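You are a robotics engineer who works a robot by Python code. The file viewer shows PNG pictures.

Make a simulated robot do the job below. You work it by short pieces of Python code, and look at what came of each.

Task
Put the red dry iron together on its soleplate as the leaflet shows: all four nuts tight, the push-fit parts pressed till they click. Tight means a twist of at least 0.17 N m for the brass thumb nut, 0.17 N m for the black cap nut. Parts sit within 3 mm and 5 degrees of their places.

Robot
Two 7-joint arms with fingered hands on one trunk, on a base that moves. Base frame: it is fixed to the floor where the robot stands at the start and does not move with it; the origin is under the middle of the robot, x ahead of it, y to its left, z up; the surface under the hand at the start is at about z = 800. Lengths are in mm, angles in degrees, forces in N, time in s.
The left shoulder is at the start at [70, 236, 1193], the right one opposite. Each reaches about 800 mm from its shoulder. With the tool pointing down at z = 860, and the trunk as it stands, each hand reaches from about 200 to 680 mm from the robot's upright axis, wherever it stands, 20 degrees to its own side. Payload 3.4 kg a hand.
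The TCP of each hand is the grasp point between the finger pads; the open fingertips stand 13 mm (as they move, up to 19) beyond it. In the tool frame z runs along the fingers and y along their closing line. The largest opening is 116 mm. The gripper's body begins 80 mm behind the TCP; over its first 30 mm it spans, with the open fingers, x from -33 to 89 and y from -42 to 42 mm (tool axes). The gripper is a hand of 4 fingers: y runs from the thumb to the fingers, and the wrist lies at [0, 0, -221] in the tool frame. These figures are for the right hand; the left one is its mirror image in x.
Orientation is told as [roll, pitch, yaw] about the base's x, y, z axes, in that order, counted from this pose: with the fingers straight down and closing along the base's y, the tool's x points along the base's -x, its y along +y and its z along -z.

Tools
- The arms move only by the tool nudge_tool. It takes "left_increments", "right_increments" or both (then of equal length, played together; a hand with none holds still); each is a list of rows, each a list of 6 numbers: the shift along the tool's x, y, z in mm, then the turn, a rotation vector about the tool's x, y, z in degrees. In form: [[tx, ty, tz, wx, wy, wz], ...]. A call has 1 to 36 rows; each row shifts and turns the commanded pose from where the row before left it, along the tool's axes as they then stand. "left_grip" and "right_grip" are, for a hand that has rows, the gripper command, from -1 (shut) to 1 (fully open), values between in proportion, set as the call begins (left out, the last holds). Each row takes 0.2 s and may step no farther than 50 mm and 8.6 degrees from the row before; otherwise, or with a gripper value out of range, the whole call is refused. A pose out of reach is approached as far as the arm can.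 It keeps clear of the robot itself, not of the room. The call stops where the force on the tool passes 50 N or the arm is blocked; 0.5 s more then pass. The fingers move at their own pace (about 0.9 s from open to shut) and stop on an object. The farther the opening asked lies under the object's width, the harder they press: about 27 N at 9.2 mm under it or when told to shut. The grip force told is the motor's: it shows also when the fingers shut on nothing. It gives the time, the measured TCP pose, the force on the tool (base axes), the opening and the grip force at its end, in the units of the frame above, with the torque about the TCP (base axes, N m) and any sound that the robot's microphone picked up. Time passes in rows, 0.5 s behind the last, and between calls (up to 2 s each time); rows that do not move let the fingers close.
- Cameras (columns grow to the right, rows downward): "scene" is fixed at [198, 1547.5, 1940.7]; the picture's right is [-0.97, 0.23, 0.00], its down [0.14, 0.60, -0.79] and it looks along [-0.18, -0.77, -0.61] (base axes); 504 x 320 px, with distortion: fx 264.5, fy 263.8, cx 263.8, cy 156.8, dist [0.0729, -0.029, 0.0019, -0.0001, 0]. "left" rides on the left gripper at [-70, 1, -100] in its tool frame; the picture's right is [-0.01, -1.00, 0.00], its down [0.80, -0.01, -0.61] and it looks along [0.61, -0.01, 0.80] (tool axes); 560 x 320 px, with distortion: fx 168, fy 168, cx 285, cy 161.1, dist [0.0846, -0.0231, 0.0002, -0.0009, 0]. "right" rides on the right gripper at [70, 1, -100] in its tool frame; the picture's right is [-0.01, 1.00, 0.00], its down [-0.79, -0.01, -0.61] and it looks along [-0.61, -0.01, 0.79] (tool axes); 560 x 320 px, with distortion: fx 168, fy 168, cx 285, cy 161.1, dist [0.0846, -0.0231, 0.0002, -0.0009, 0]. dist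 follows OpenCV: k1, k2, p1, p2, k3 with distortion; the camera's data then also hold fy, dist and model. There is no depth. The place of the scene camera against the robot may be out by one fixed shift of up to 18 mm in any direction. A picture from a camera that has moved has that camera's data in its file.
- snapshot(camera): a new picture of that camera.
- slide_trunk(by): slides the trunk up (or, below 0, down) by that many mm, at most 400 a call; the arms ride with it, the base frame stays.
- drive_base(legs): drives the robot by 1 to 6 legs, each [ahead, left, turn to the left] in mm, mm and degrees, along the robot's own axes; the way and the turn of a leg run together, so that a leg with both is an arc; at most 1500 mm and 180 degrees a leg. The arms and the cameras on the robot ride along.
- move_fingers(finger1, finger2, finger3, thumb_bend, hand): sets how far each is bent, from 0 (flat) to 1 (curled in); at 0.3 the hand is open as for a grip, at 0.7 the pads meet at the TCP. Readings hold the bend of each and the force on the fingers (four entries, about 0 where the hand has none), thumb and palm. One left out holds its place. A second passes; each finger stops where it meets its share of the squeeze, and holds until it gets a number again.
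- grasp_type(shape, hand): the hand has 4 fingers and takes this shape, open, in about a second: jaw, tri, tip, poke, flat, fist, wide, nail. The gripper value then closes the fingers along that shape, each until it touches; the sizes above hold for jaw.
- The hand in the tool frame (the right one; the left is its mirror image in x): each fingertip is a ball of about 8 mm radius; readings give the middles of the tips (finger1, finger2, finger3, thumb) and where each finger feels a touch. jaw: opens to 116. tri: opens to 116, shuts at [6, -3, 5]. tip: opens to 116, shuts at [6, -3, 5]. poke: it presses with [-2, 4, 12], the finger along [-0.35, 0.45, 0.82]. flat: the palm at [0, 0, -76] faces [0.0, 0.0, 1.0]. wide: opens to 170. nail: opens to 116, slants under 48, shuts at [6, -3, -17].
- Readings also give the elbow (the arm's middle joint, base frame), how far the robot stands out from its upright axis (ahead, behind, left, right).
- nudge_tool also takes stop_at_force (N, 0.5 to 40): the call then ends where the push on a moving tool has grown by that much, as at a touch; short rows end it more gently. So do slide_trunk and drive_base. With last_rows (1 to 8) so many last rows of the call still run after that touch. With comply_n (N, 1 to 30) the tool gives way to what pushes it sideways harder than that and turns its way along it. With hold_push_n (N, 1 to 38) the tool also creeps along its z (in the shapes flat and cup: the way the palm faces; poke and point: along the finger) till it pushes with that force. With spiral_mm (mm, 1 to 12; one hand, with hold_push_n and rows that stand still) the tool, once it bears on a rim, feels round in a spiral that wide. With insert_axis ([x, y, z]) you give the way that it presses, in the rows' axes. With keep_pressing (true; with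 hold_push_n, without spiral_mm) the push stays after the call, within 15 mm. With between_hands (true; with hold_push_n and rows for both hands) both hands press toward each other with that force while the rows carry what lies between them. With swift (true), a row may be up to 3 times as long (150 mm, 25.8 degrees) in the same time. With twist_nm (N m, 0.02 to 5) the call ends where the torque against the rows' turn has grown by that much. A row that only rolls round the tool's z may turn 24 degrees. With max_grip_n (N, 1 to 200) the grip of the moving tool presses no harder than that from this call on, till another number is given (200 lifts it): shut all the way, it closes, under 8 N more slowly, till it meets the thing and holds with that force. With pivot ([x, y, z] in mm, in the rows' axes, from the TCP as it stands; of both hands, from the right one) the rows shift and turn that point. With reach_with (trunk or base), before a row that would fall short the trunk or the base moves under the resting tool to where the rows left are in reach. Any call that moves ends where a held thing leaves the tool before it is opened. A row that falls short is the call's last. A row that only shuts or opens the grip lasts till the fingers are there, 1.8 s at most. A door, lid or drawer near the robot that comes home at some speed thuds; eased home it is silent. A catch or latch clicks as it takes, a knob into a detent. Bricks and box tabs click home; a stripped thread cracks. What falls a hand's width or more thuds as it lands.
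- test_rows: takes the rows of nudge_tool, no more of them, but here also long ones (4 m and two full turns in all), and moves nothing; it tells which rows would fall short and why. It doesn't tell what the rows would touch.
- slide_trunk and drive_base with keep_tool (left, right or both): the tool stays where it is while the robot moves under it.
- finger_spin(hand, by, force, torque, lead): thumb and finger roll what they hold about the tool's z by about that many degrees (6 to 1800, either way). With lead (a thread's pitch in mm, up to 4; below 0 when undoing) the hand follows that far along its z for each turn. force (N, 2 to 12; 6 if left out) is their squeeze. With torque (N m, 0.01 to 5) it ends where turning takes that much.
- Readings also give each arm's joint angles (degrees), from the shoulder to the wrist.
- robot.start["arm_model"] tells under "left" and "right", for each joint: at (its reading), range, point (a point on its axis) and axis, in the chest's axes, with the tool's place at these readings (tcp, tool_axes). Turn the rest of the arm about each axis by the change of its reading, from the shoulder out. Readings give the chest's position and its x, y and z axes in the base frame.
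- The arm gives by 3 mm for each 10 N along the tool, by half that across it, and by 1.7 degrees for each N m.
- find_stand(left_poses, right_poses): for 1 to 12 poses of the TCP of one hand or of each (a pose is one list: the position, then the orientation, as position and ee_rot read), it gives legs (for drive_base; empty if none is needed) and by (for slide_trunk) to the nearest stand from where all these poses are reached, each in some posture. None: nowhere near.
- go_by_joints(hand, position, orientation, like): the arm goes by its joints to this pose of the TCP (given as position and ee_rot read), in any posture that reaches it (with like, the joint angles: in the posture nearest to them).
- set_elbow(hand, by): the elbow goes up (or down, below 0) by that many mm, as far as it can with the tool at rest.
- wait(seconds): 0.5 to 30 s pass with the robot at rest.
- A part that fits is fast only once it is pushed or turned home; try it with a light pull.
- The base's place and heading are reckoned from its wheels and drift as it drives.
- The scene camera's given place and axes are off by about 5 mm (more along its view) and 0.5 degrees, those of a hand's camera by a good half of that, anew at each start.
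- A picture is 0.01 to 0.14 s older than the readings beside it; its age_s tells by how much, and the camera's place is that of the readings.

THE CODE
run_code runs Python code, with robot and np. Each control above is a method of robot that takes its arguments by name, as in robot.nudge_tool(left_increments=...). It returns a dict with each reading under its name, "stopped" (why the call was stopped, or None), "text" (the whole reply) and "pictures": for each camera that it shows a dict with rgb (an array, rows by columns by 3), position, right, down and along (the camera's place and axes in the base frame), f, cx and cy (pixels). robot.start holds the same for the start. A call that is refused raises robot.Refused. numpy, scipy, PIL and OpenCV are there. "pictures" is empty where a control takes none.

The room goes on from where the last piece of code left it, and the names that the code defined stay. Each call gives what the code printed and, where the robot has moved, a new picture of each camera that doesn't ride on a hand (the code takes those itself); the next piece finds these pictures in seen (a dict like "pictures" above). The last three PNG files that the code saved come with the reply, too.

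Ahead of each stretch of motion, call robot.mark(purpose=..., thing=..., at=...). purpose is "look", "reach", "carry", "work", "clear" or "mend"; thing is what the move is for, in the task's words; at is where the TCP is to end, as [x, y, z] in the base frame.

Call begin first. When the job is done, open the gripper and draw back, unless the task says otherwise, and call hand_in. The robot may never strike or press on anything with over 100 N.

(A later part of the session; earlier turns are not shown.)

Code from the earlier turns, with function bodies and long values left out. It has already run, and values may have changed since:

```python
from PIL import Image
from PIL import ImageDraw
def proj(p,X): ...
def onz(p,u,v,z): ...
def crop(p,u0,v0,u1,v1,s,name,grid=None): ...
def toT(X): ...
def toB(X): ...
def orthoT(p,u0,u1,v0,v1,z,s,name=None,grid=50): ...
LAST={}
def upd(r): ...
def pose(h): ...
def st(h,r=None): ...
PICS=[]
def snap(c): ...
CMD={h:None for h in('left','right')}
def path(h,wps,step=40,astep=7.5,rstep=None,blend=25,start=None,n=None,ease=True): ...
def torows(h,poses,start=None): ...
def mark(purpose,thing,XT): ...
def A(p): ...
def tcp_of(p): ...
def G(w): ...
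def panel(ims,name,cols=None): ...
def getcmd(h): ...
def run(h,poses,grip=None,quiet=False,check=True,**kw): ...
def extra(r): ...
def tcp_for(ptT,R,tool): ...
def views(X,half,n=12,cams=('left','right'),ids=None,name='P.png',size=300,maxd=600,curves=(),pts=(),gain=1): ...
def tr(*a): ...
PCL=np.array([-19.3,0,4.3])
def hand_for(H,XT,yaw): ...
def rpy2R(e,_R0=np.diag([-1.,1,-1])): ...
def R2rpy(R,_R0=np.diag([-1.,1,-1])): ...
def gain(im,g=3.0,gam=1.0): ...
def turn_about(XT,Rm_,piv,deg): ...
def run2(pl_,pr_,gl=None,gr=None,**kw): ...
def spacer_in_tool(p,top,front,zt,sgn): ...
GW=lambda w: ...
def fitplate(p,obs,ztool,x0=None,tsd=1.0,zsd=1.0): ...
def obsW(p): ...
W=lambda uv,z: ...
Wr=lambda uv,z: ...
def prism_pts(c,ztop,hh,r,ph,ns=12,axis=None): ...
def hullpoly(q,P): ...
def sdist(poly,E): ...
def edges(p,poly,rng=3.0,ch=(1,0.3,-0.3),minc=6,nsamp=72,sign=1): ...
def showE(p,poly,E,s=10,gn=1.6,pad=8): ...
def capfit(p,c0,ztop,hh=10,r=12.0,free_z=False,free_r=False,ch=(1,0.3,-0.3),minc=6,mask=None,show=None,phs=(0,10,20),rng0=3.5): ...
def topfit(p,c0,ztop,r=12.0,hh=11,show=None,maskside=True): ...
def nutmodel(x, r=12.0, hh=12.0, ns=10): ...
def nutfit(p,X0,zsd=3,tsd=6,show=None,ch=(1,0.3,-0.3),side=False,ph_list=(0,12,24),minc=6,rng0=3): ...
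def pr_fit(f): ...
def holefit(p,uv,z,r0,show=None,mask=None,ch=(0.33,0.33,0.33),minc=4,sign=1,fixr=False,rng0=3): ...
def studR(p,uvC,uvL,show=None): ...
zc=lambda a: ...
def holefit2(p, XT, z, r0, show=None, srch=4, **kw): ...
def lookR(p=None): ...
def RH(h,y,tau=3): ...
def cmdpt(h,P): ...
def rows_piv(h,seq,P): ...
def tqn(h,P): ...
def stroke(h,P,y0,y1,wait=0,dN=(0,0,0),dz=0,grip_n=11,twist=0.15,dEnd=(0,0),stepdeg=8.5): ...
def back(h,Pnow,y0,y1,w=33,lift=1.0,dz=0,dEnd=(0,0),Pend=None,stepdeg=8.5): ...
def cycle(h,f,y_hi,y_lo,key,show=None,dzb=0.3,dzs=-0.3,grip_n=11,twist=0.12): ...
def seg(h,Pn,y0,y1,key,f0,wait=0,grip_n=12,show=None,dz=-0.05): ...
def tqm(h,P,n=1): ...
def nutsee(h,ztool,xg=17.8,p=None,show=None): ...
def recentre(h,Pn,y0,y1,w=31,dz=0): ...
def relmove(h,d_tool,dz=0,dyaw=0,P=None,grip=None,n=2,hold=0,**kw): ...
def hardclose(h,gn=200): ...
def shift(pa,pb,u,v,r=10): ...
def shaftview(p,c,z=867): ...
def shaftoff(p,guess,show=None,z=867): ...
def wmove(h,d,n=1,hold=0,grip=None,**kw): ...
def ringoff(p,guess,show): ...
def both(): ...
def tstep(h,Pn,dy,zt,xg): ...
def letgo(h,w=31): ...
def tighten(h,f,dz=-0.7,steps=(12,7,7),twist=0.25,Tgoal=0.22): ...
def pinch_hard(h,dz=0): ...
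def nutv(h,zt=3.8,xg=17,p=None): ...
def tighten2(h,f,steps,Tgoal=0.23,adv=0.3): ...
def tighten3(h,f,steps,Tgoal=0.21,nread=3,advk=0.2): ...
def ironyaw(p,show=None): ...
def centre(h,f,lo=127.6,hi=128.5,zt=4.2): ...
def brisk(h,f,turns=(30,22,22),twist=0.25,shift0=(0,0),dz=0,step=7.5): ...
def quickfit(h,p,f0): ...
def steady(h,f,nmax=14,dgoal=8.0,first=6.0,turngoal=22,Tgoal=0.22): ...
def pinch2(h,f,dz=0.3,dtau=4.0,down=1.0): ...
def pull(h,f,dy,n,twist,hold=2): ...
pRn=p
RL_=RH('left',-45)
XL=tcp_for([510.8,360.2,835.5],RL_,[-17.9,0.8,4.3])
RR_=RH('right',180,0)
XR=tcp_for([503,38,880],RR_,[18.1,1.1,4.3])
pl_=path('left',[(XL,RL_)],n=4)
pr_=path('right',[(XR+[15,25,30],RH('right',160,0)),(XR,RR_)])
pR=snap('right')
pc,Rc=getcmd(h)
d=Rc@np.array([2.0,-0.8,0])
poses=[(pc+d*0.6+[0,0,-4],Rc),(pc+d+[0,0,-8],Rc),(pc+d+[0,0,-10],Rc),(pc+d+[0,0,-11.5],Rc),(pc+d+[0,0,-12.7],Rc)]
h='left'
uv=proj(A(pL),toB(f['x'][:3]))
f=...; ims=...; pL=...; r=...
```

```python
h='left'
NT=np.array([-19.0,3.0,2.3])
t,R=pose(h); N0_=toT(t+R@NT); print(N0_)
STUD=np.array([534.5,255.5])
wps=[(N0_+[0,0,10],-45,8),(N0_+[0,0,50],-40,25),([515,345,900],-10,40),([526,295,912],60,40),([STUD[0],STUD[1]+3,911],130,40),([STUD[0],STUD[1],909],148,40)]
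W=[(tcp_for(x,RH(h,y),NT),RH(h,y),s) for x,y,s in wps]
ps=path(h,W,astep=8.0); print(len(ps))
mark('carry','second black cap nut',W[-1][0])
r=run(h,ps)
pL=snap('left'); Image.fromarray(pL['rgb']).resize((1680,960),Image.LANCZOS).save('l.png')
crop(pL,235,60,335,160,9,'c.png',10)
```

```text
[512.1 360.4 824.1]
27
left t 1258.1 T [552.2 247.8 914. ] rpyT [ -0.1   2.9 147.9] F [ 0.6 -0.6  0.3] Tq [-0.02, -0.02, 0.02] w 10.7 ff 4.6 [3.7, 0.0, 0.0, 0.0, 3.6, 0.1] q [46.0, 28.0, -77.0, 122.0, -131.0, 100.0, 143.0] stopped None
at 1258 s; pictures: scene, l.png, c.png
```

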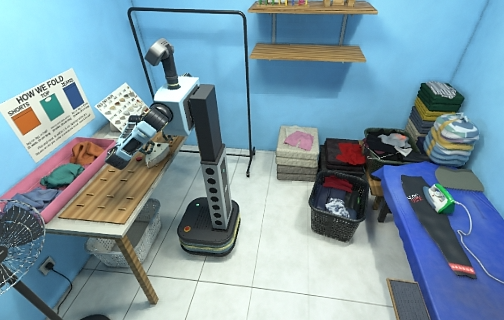

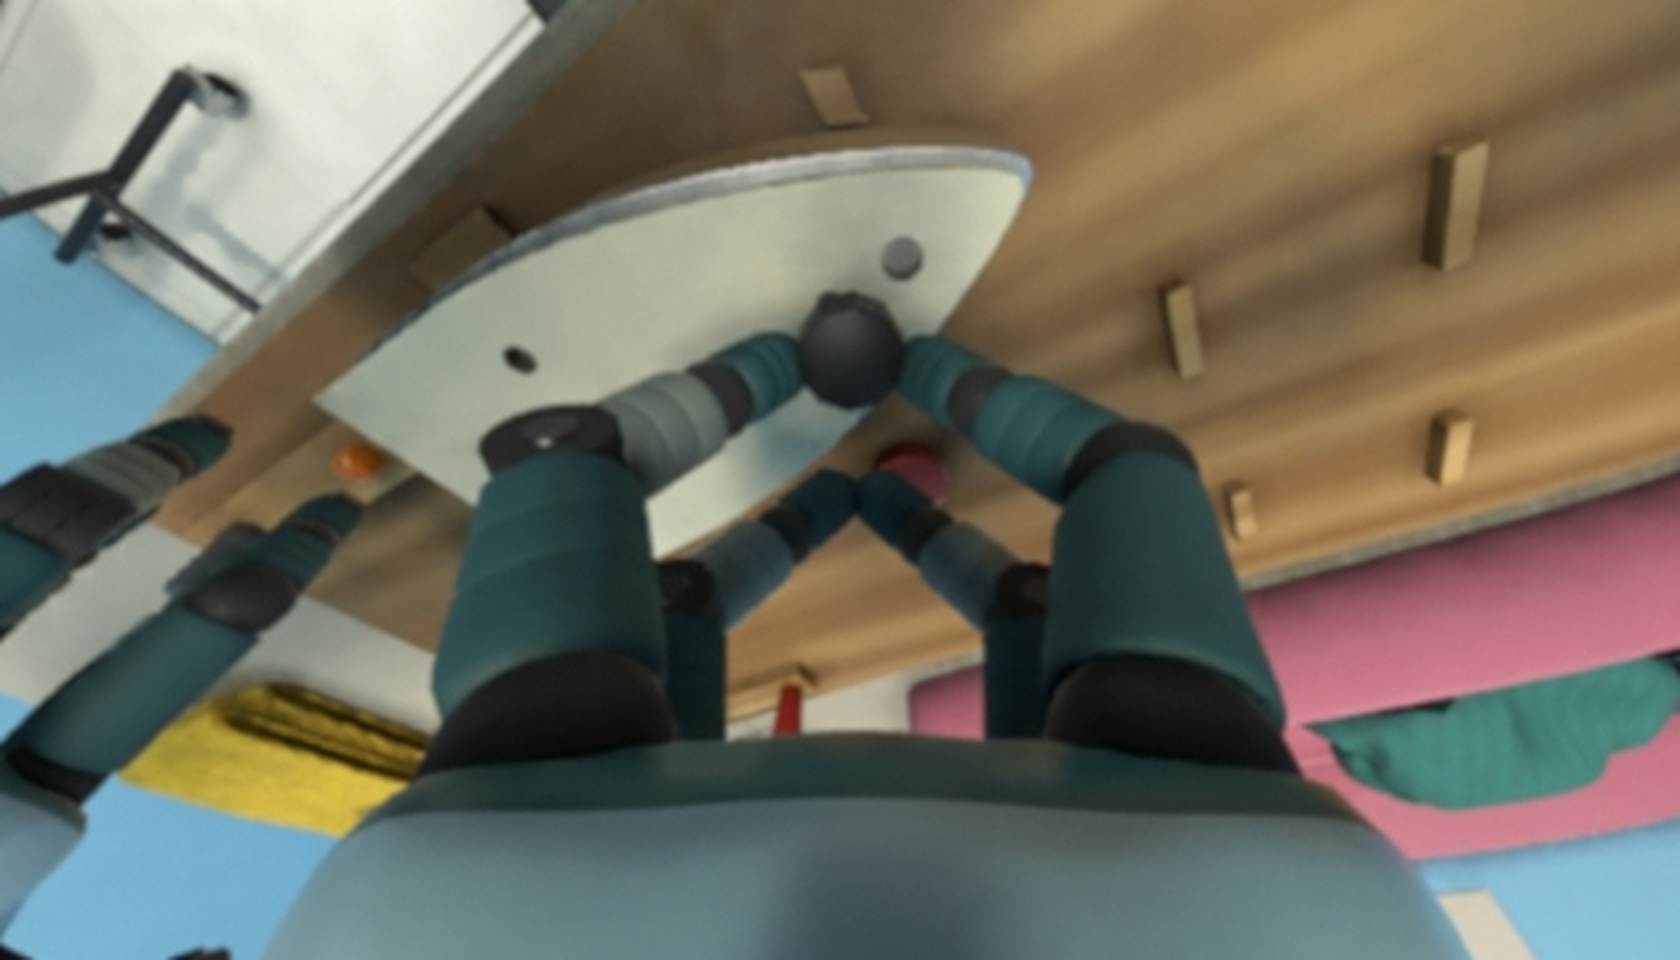

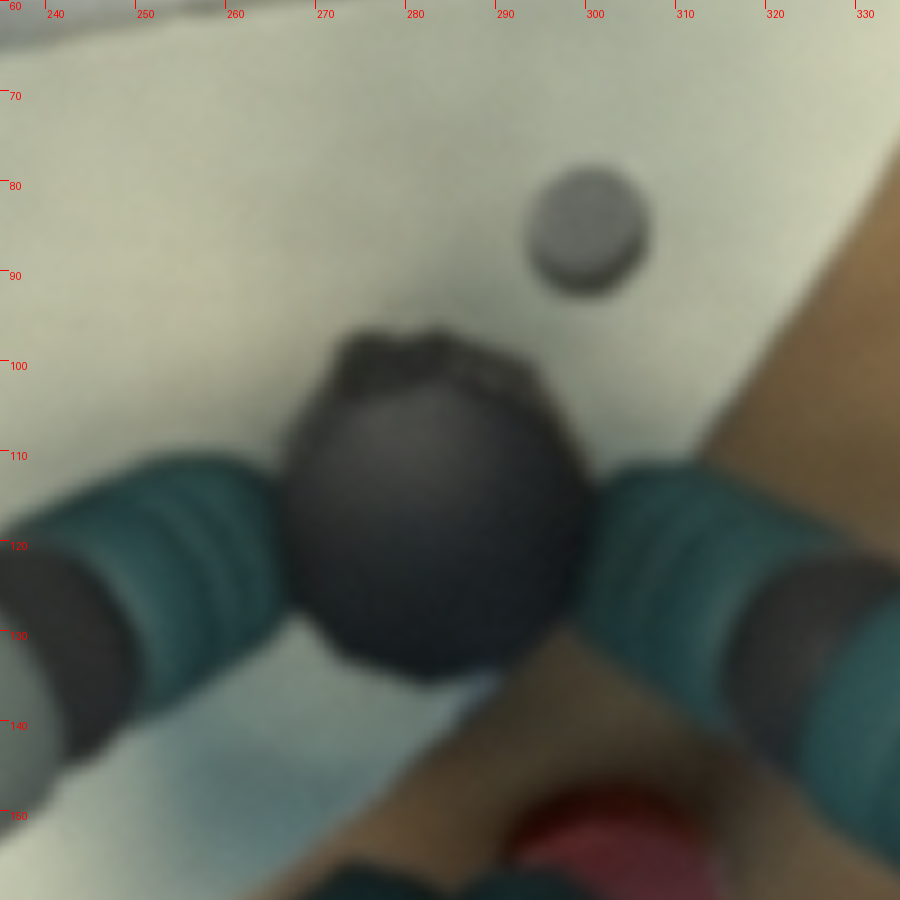

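```python
t,R=pose(h); ims=[]
print(LAST['left_fingertips'])
f=nutfit(pL,toT(t+R@NT),show=ims,ch=(.3,.4,.3),zsd=3,tsd=6); pr_fit(f); print(f['n'],proj(A(pL),toB(f['x'][:3])))
f2=nutfit(pL,toT(t+R@NT),show=ims,ch=(.3,.4,.3),zsd=3,tsd=6,side=True); pr_fit(f2)
Hf=holefit(pL,(300.2,85.5),867,5.7,ims); Hl=holefit(pL,(173,119.5),867,4.6,ims); print(Hf,Hl,np.linalg.norm(Hf[:2]-Hl[:2]))
panel(ims,'P.png')
print(toT(onz(A(pL),276,98,867)))
# plate geometry from the right picture
ims=[]
q=pRn
for nm,X,r0 in (('lamp',[497,164],4.6),('shaft',[531.5,195.5],6.7),('stud',[533,254],3.8),('fh',[534,276],5.7),('rh',[528.5,109],5.7)):
    try: print(nm,holefit2(q,X,867,r0,ims))
    except Exception as e: print(nm,e)
panel([i.resize((360,360)) for i in ims],'P2.png')
```

```text
[[-18.7, 19.4, 3.7], [19.4, 6.4, 3.9], [18.8, -6.1, 4.2], [-17.2, -15.7, 5.1]]
top [536.1, 257.3, 909.4] tilt [-1.4, -1.1] ph 2.2 bottom [536.4, 257.0, 897.4] | tool top [-19.1, 2.6, 3.9] bot [-19.3, 2.8, 15.9] 0.026
72 [283.  120.7]
top [536.0, 257.7, 910.0] tilt [-2.5, -0.7] ph 0.9 bottom [536.1, 257.2, 898.0] | tool top [-19.4, 2.4, 3.2] bot [-19.6, 2.8, 15.2] 0.039
[535.7 273.9   5.6] [501.9 159.6   4.1] 119.23803522676764
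[533.3 251.7 867. ]
lamp [499.1 163.5   4.2]
shaft [531.9 196.    6.7]
stud [532.5 255.9   4.2]
fh [533.5 279.5   4.7]
rh [530.9 108.7   5.6]
at 1258 s; pictures: P.png, P2.png
```

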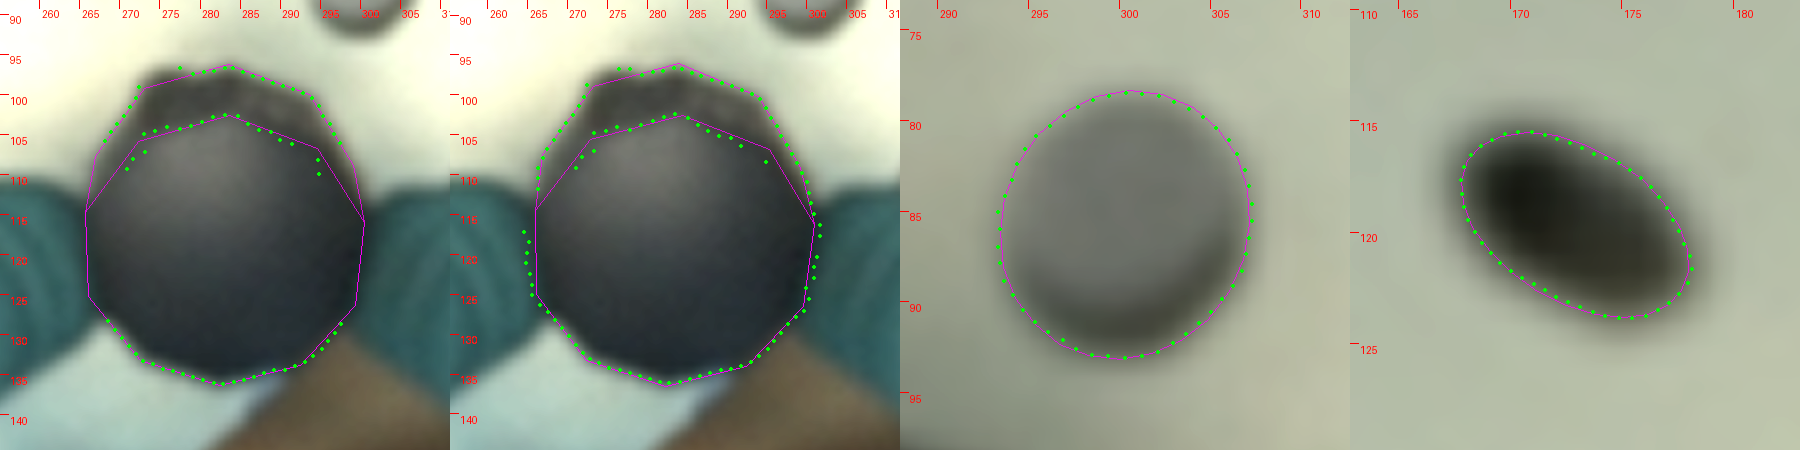

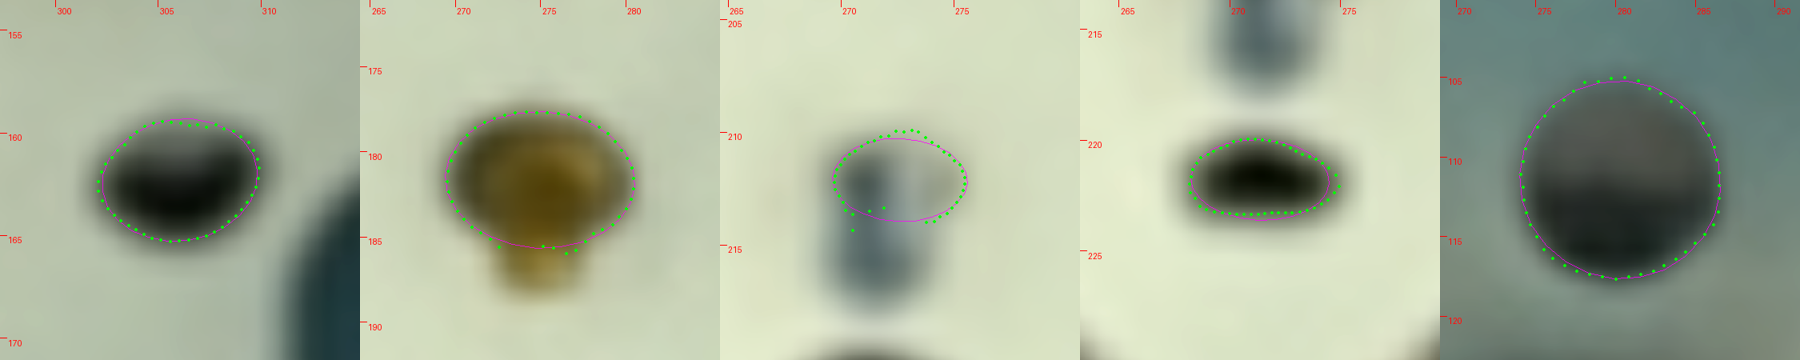

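```python
ids=[p['id'] for p in PICS if p['id']>=420]
views([533,255,869],26,n=18,ids=None,name='P.png',size=300,maxd=230) if False else None
L=[]
for p in PICS[400:]:
    if p.get('cam') in('left','right'):
        q=A(p); Xb=toB([533,255,869]); d=np.linalg.norm(np.array(q['position'])-Xb); uv=proj(q,Xb)
        if not np.isnan(uv).any() and 5<uv[0]<555 and 5<uv[1]<235 and d<190:
            if any(np.linalg.norm(np.array(q['position'])-np.array(PICS[o[1]]['position']))<10 for o in L): continue
            L.append((d,p['id']))
L.sort(); print([(round(d),i) for d,i in L])
views([533,255,869],30,n=18,ids=[i for d,i in L[:18]],name='P.png',size=300)
```

```text
[(107, 425), (113, 531), (120, 527), (134, 424), (140, 506), (148, 423), (153, 664), (165, 550), (166, 421), (170, 459), (171, 555), (178, 470), (180, 557), (184, 562), (188, 563)]
at 1258 s; pictures: P.png
```

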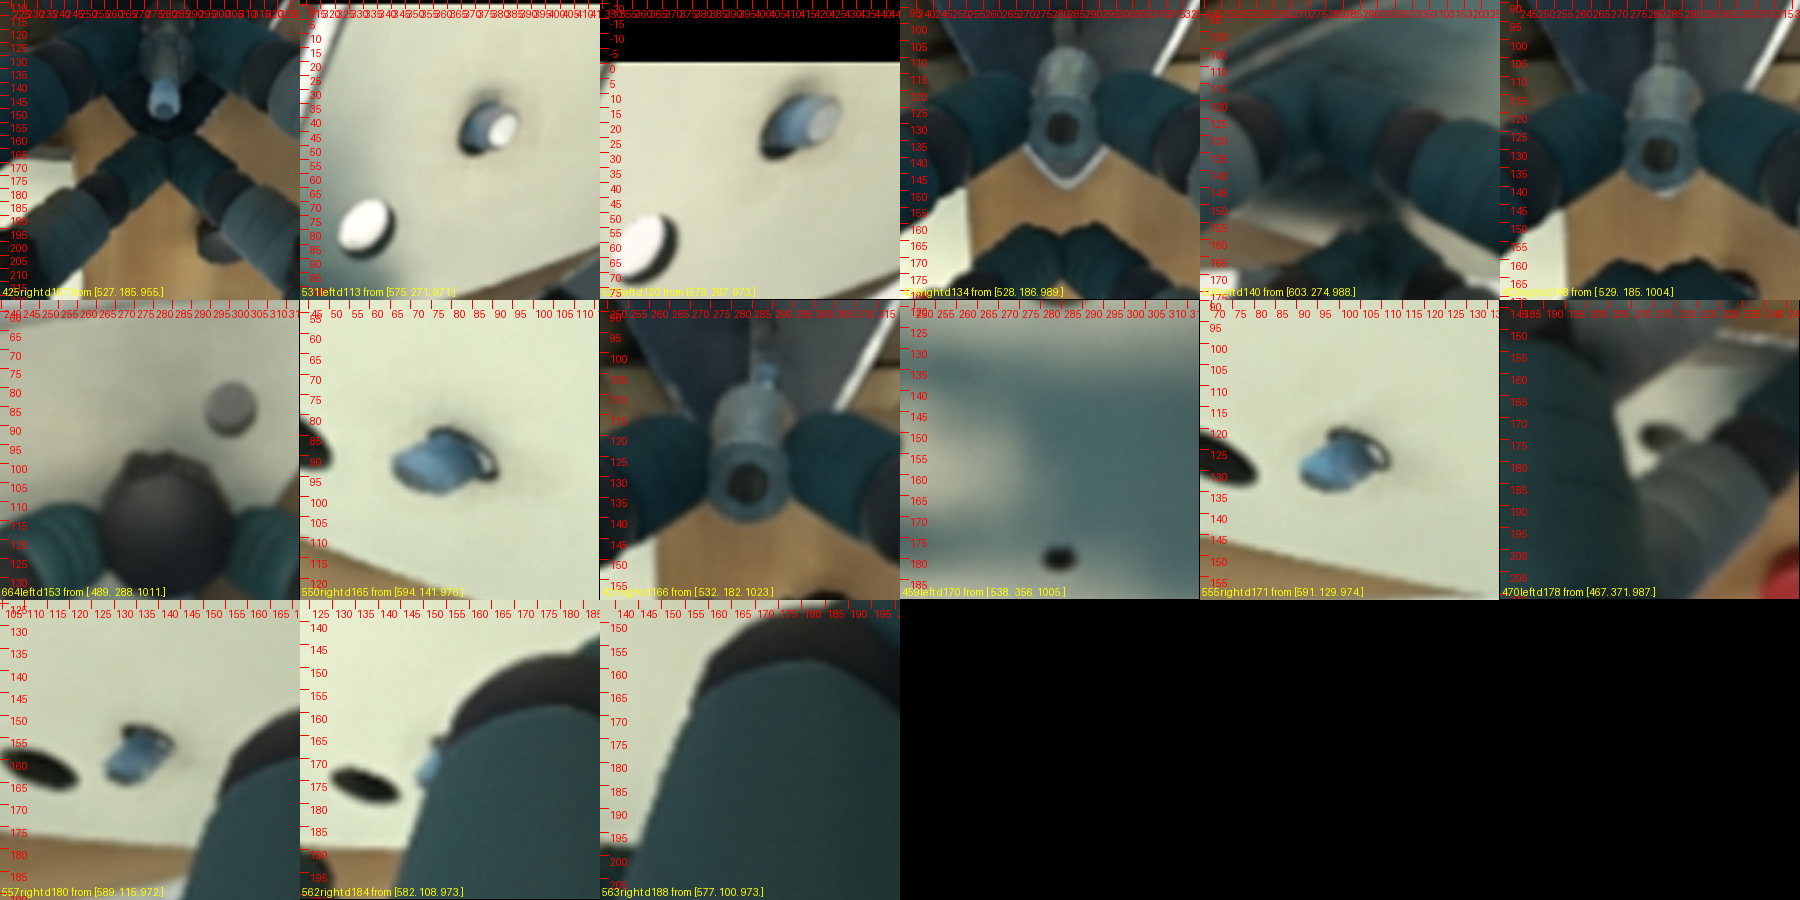

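```python
ims=[]
for p in (PICS[531],PICS[527],PICS[555],pRn,PICS[657] if PICS[657]['cam']=='right' else PICS[658],pL):
    q=A(p); im=orthoT(q,515,555,225,295,867,9,None,5); ImageDraw.Draw(im).text((2,345),str(p['id']),fill=(255,0,0)); ims.append(im)
panel(ims,'P.png',cols=3)
p=PICS[531]; ims=[]
Ha=holefit(p,(335.5,77),867,5.6,ims,sign=-1); print(Ha)
print('tip',[toT(onz(A(p),383,43,z)) for z in (875,876,877,878)])
ims.append(crop(p,360,25,400,65,11,None,5)); panel(ims,'P2.png')
```

```text
[532.7 272.6   4.5]
tip [array([532.8, 249. , 875. ]), array([533.2, 249.3, 876. ]), array([533.6, 249.5, 877. ]), array([534. , 249.8, 878. ])]
at 1258 s; pictures: P.png, P2.png
```

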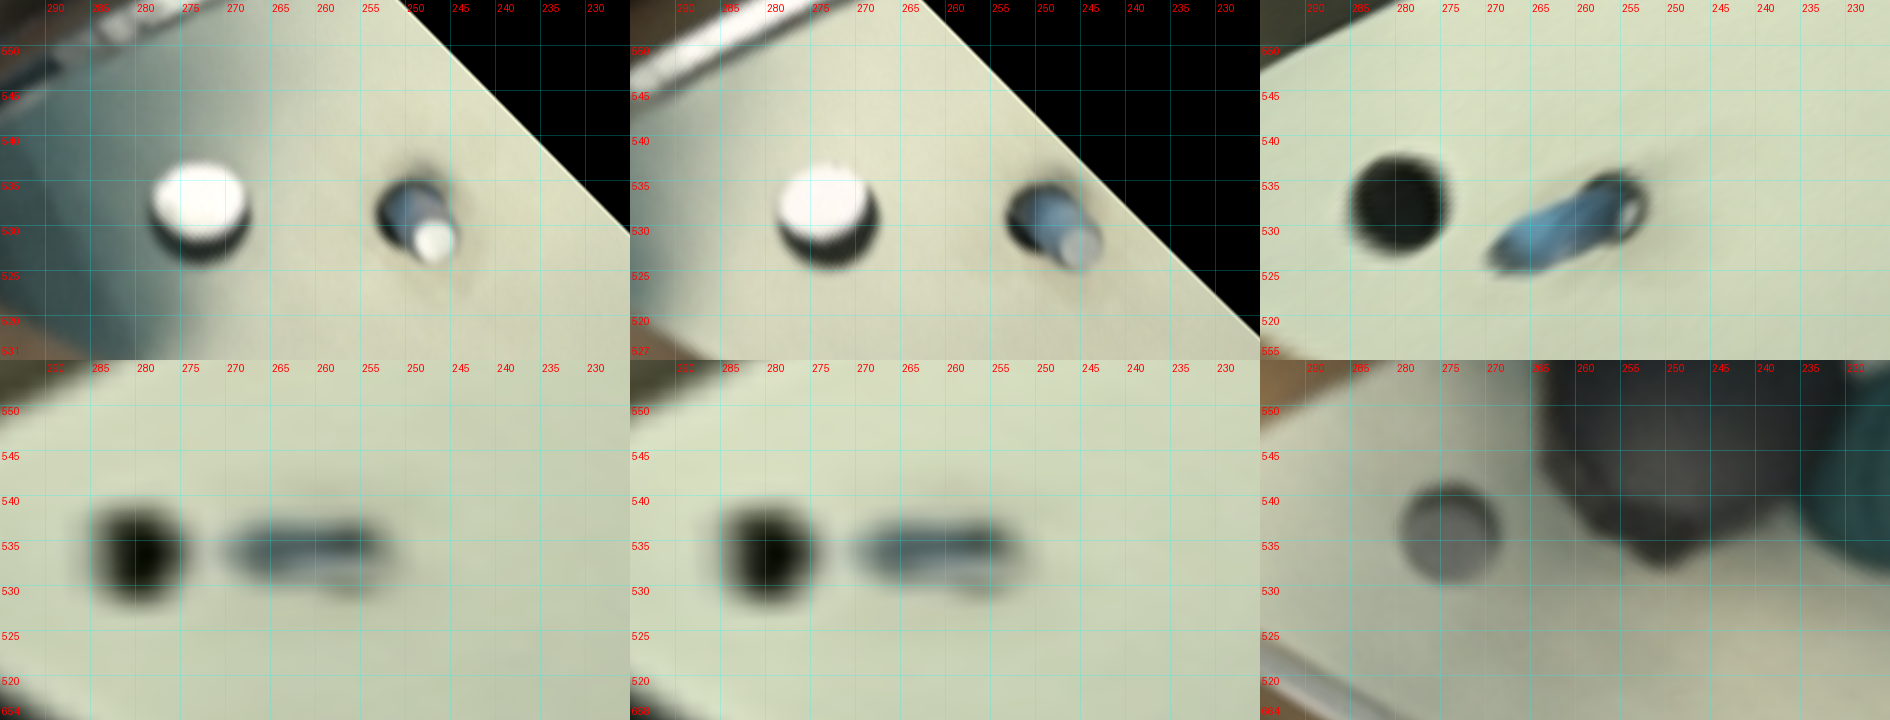

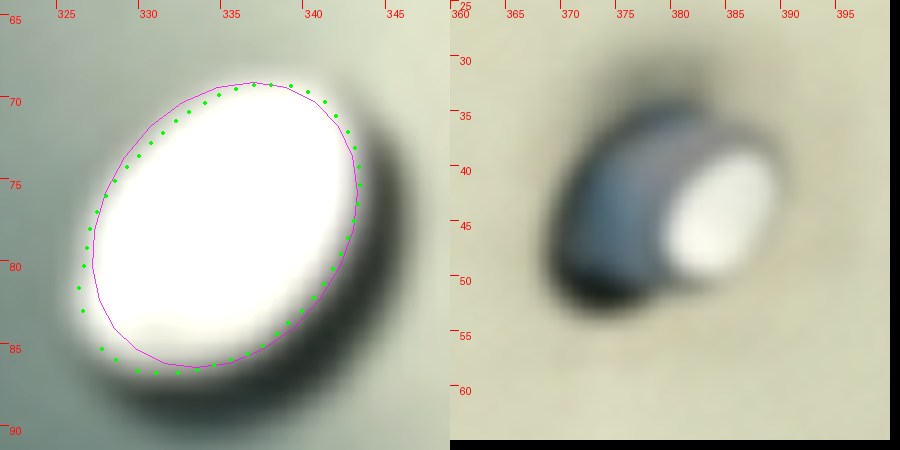

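```python
h='left'
NB=np.array([-19.4,2.8,15.5]); NT=np.array([-19.2,2.6,3.6])
mark('carry','second black cap nut',toT(pose(h)[0])+[0,-6.4,-17])
pc,Rc=getcmd(h); d=toB([-0.1,-6.2,0])
poses=[(pc+d*0.6+[0,0,-5],Rc),(pc+d+[0,0,-11],Rc),(pc+d+[0,0,-16.5],Rc)]
r=upd(robot.nudge_tool(left_increments=torows(h,poses,start=(pc,Rc)))); CMD[h]=None; st(h); extra(r)
def seeF(h,NT):
    p=snap(h); t,R=tcp_of(p); ims=[]
    f=nutfit(p,toT(t+R@NT),show=ims,ch=(.3,.4,.3),zsd=3,tsd=6); pr_fit(f); print(f['n'],proj(A(p),toB(f['x'][:3])))
    Hf=holefit2(p,[535.7,273.9],867,5.6,ims); Hl=holefit2(p,[501.9,159.6],867,4.3,ims); S_=Hf[:2]+[0.6,-23.3]; print('holes',Hf,Hl,'stud',S_,'err',S_-f['B'][:2],LAST[h+'_fingertips'])
    ims.append(crop(p,245,60,325,150,5,None,10)); panel(ims,'P.png'); f['p']=p; f['stud']=S_; return f
f=seeF(h,NT)
```

```text
left t 1259.3 T [552.1 243.3 898.5] rpyT [ -0.2   2.9 147.9] F [ 0.9  0.  -1.1] Tq [-0.0, -0.02, -0.02] w 10.6 ff 4.9 [3.8, 0.0, 0.1, 0.0, 3.7, 0.0] q [45.0, 27.0, -79.0, 120.0, -133.0, 98.0, 143.0] stopped None
top [535.0, 252.9, 892.1] tilt [-1.3, -0.9] ph 1.5 bottom [535.2, 252.6, 880.1] | tool top [-19.0, 2.6, 4.0] bot [-19.3, 2.8, 16.0] 0.014
74 [283.  120.8]
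holes [534.5 276.1   5.5] [501.  161.8   4.1] stud [535.1 252.8] err [-0.   0.2] [[-18.7, 19.4, 3.7], [19.4, 6.4, 3.9], [18.8, -6.1, 4.2], [-17.2, -15.7, 5.1]]
at 1259 s; pictures: scene, P.png
```

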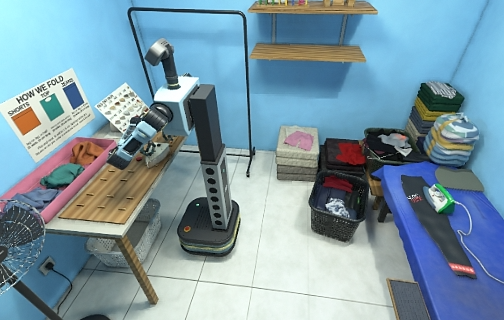

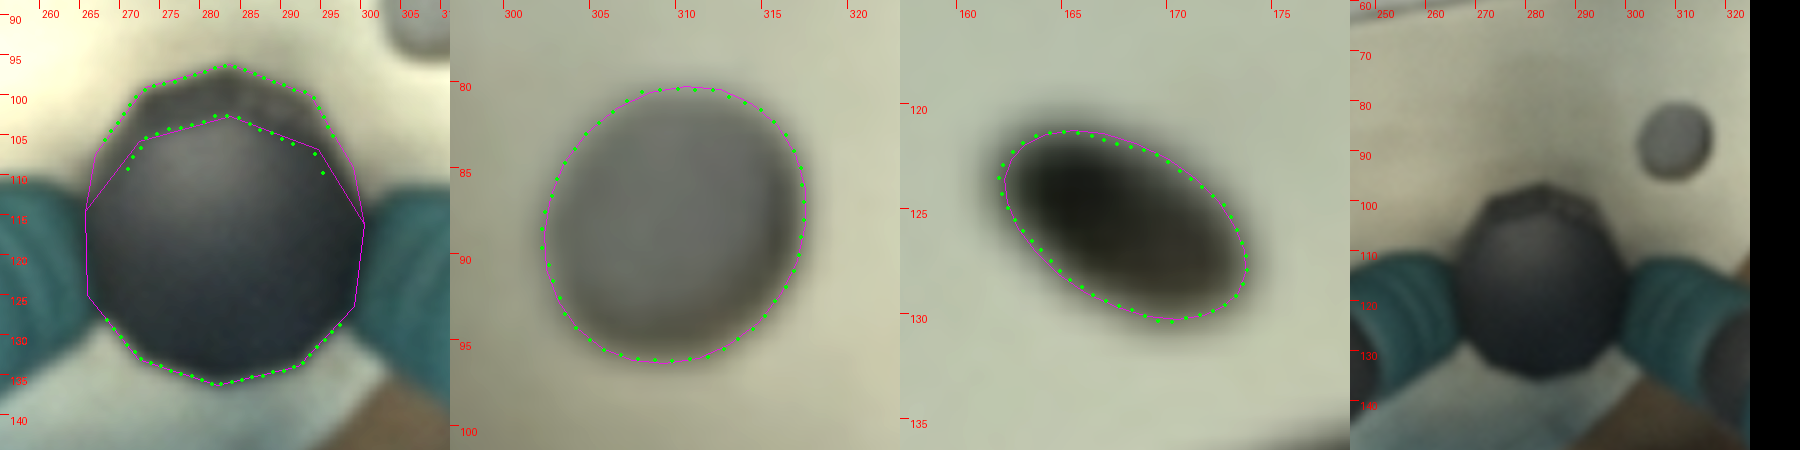

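```python
mark('carry','second black cap nut',toT(pose(h)[0])+[0,0,-10.5])
r=wmove(h,[0,0,-10.8],n=5,stop_at_force=2.5)
f=seeF(h,NT); print(cmdpt(h,PCL))
```

```text
left t 1261.0 T [552.3 240.1 886.3] rpyT [ -0.1   2.9 147.9] F [-0.9 -0.4  0.1] Tq [-0.03, 0.01, 0.0] w 2.8 ff 0.1 [0.1, 0.1, 0.0, 0.1, 0.0, 0.0] q [44.0, 27.0, -80.0, 119.0, -134.0, 96.0, 142.0] stopped None
top [533.9, 250.3, 881.0] tilt [-0.7, 0.8] ph 28.1 bottom [533.7, 250.2, 869.0] | tool top [-20.2, 2.1, 3.5] bot [-20.8, 2.3, 15.5] 0.016
4 [283.7 119.5]
holes [534.5 273.9   5.5] [501.1 159.9   4.2] stud [535.1 250.6] err [1.4 0.4] [[-19.0, 10.2, 4.3], [18.4, 5.3, 4.0], [18.9, -4.9, 5.0], [-18.6, -8.5, 3.5]]
[536.  251.6 879.1]
at 1261 s; pictures: scene, P.png
```

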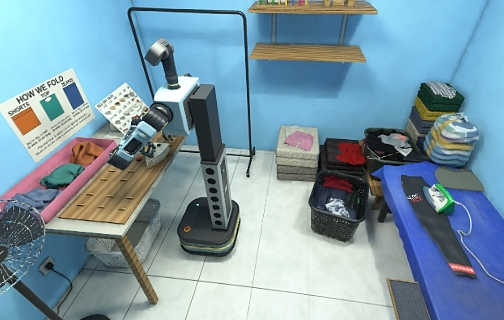

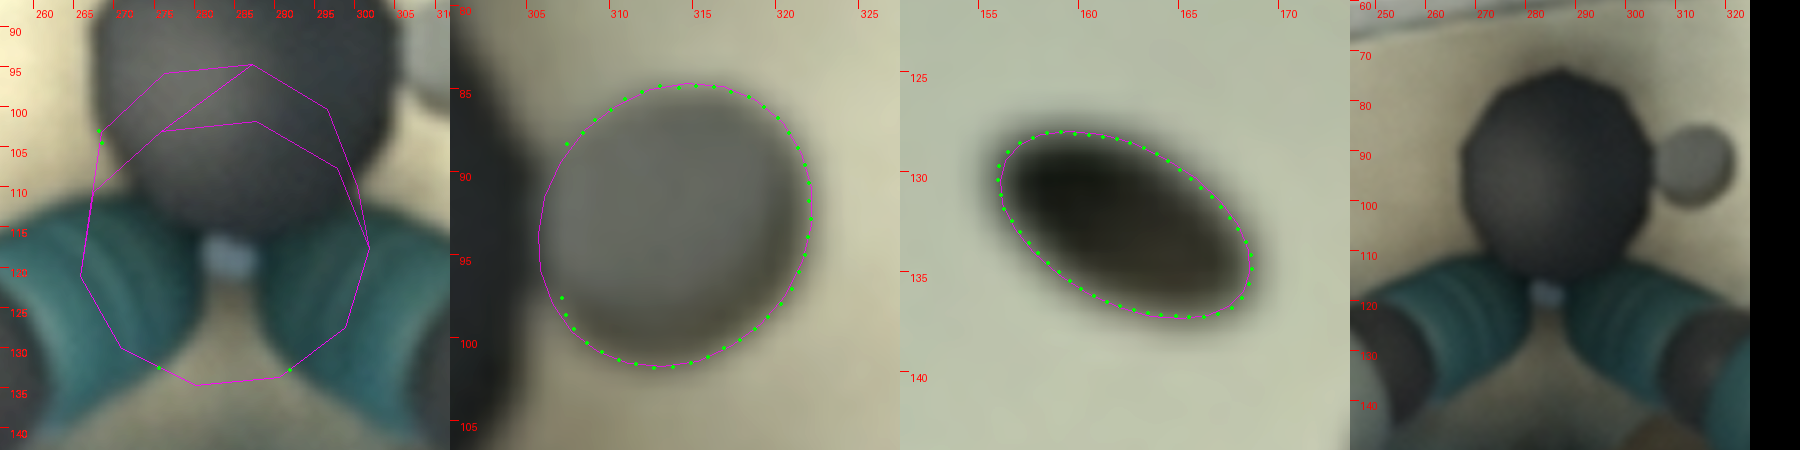

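```python
pL=f['p']; Image.fromarray(pL['rgb']).resize((1680,960),Image.LANCZOS).save('l.png')
gain(crop(pL,245,60,325,140,11,None,5),1.8,0.85).save('c.png')
q=A(pL); print('cam',toT(q['position']))
best=[]
for z in (879,883,887):
    ims=[]
    g=nutfit(pL,toT(onz(q,286,95,z)),show=ims,ch=(.3,.4,.3),zsd=4,tsd=25,side=True); pr_fit(g); print(g['n']); best+=ims
panel(best,'P.png')
print([toT(onz(q,284.2,119,z)) for z in (874,876,878)])
t,R=pose(h); print([toT(t+R@np.array(x)) for x in LAST['left_fingertips']])
```

```text
cam [490.4 278.1 984.4]
top [523.0, 258.8, 880.8] tilt [-0.2, -3.8] ph 3.8 bottom [523.8, 258.7, 868.8] | tool top [-33.9, 0.7, 2.9] bot [-33.8, 0.4, 14.9] 0.041
79
top [521.8, 259.5, 882.1] tilt [-2.6, -14.5] ph 3.7 bottom [524.8, 258.9, 870.5] | tool top [-35.2, 0.8, 1.6] bot [-32.9, -0.3, 13.3] 0.013
73
top [522.4, 259.5, 882.9] tilt [-2.9, 6.3] ph 1.1 bottom [521.1, 258.9, 870.9] | tool top [-34.7, 0.4, 0.9] bot [-36.0, 1.6, 12.7] 0.042
71
[array([536.7, 248.9, 874. ]), array([535.9, 249.4, 876. ]), array([535., 250., 878.])]
[array([531. , 241.4, 881. ]), array([565.2, 225.7, 883.2]), array([571.1, 234.1, 882.3]), array([541.2, 257. , 881.9])]
at 1261 s; pictures: l.png, c.png, P.png
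```

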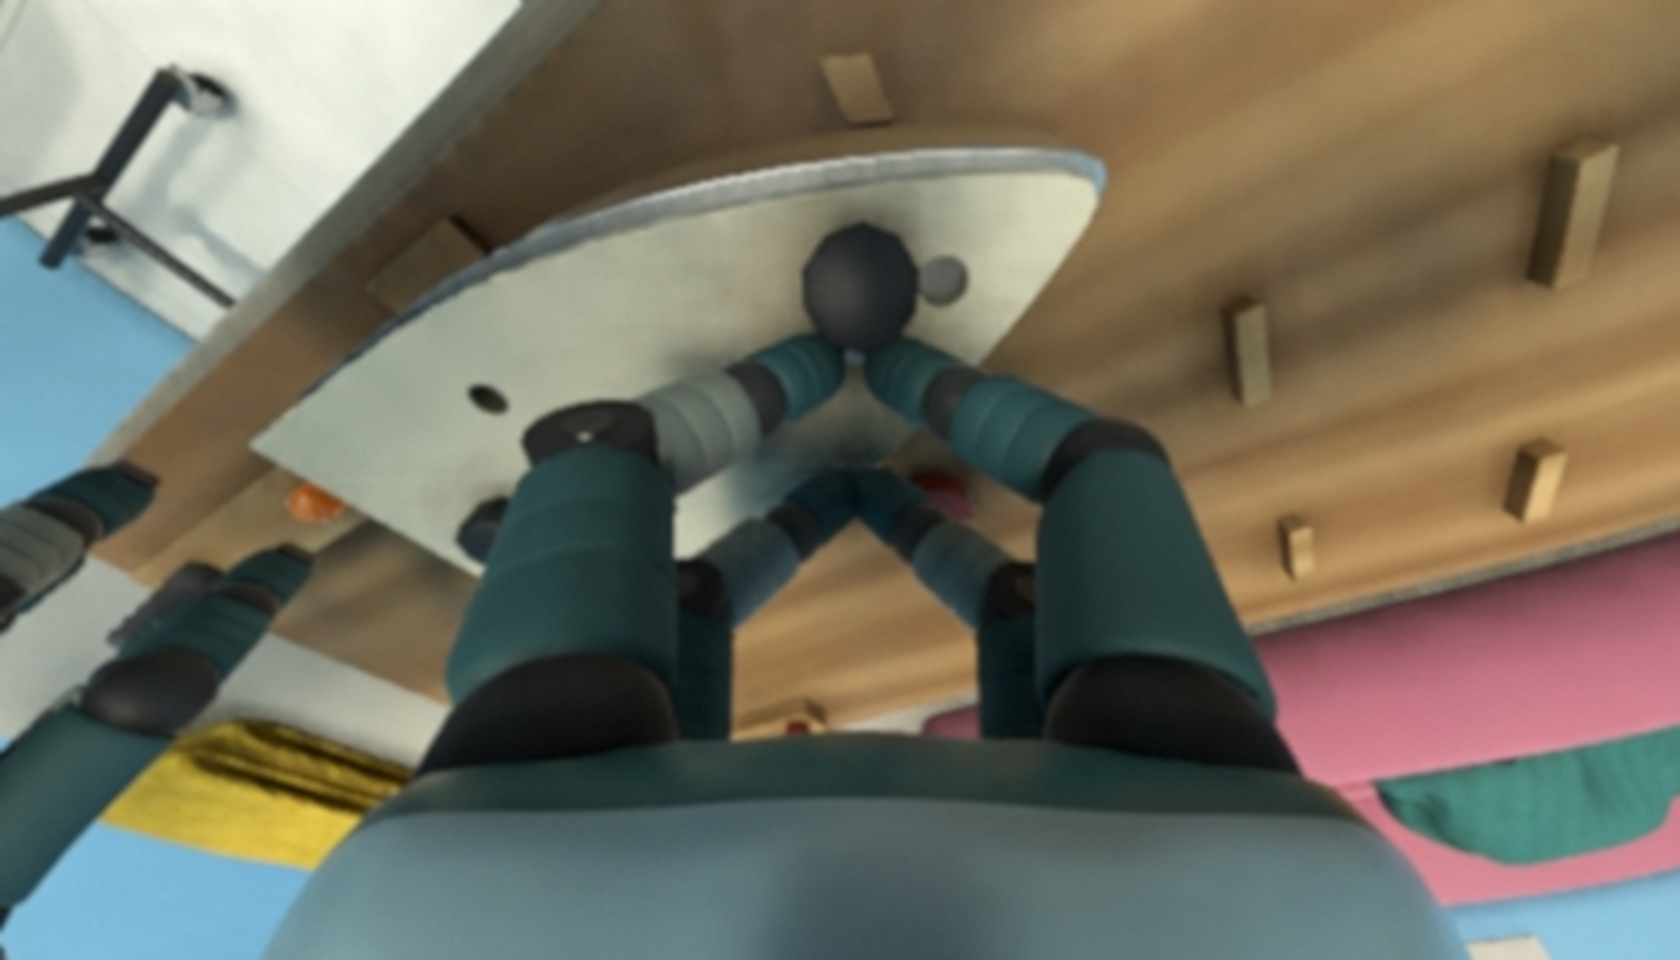

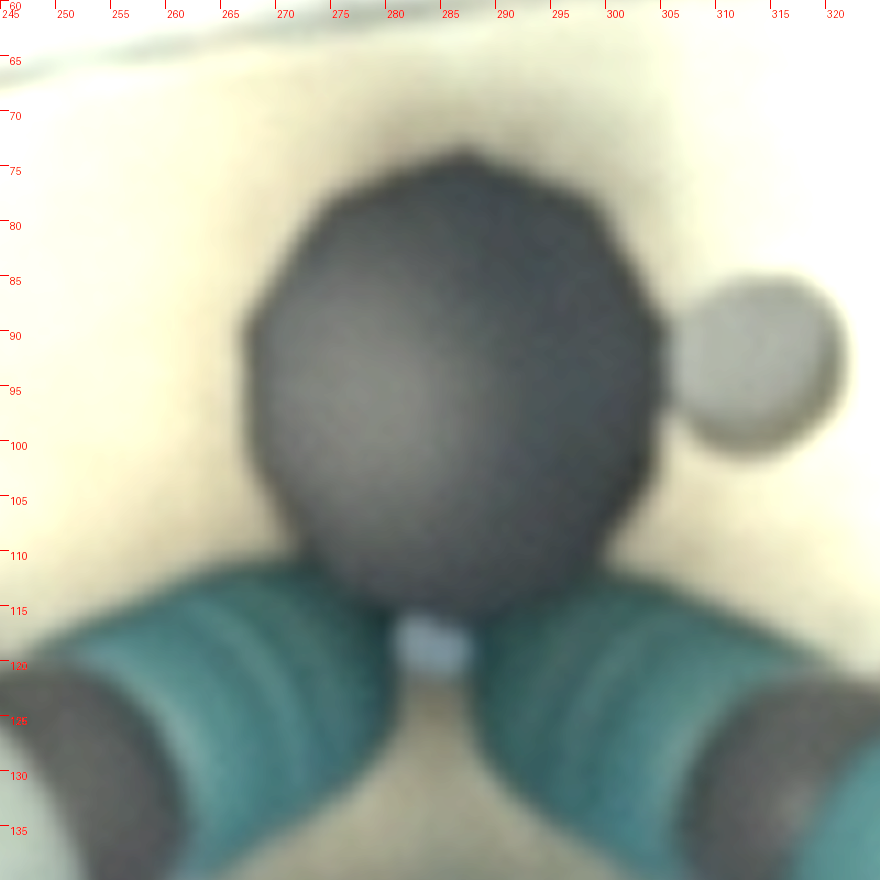

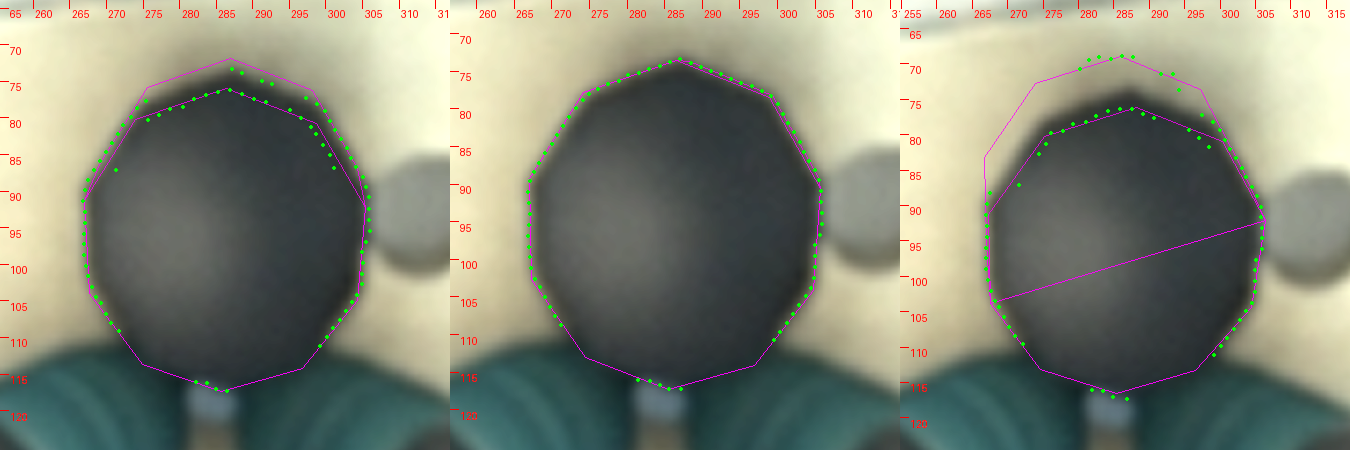

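```python
pL=snap('left'); st('left'); print(LAST['left_fingertips'])
ims=[]; q=A(pL)
g=nutfit(pL,toT(onz(q,286,95,883)),show=ims,ch=(.3,.4,.3),zsd=4,tsd=25,side=True); pr_fit(g); print(g['n'])
ims.append(gain(crop(pL,245,60,325,140,5.6,None,5),1.5,0.85))
pR=snap('right'); uv=proj(A(pR),toB([524,258,876])); print(uv)
panel(ims,'P.png')
```

```text
left t 1261.0 T [552.3 240.1 886.3] rpyT [ -0.1   2.9 147.9] F [-0.9 -0.4  0.1] Tq [-0.03, 0.01, 0.0] w 2.8 ff 0.1 [0.1, 0.1, 0.0, 0.1, 0.0, 0.0] q [44.0, 27.0, -80.0, 119.0, -134.0, 96.0, 142.0] stopped None
[[-19.0, 10.2, 4.3], [18.4, 5.3, 4.0], [18.9, -4.9, 5.0], [-18.6, -8.5, 3.5]]
top [522.7, 259.8, 882.3] tilt [-2.9, 6.7] ph 0.4 bottom [521.3, 259.2, 870.4] | tool top [-34.8, 0.4, 1.3] bot [-36.2, 1.6, 13.2] 0.03
68
[nan nan]
at 1261 s; pictures: P.png
```

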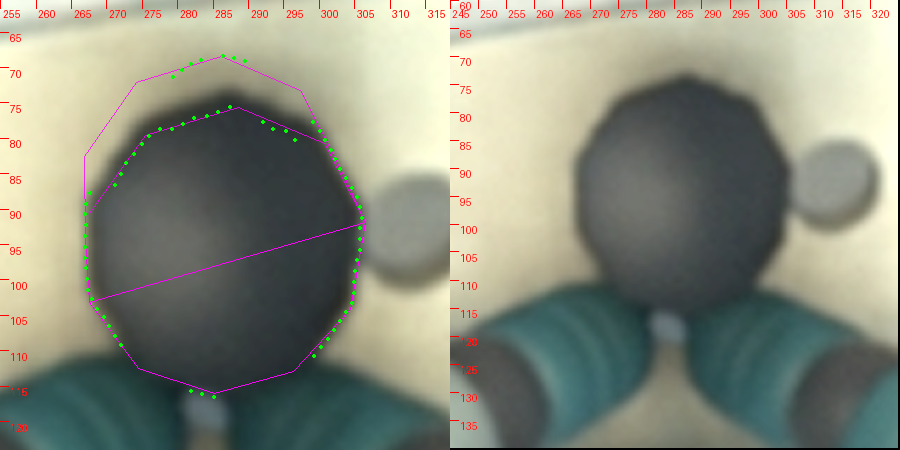

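```python
mark('mend','second black cap nut',toT(pose(h)[0])+[-3.5,2.2,0])
relmove(h,[-4.0,0],n=3,hold=1)
pL=snap('left'); ims=[]; q=A(pL)
gain(crop(pL,245,55,325,135,11,None,5),1.5,0.85).save('c.png'); print(LAST['left_fingertips'])
```

```text
left t 1262.2 T [549.3 241.6 888.3] rpyT [ -0.1   2.9 147.9] F [ 0.6 -1.4  4.4] Tq [0.07, 0.02, 0.0] w 0.1 ff 5.1 [6.9, 0.0, 0.0, 0.0, 0.0, 0.0] q [44.0, 28.0, -79.0, 120.0, -134.0, 96.0, 143.0] stopped None
[[-18.4, 4.4, 3.3], [19.4, 4.9, 4.9], [19.2, -3.8, 4.9], [-19.2, -3.6, 3.9]]
at 1262 s; pictures: scene, c.png
```

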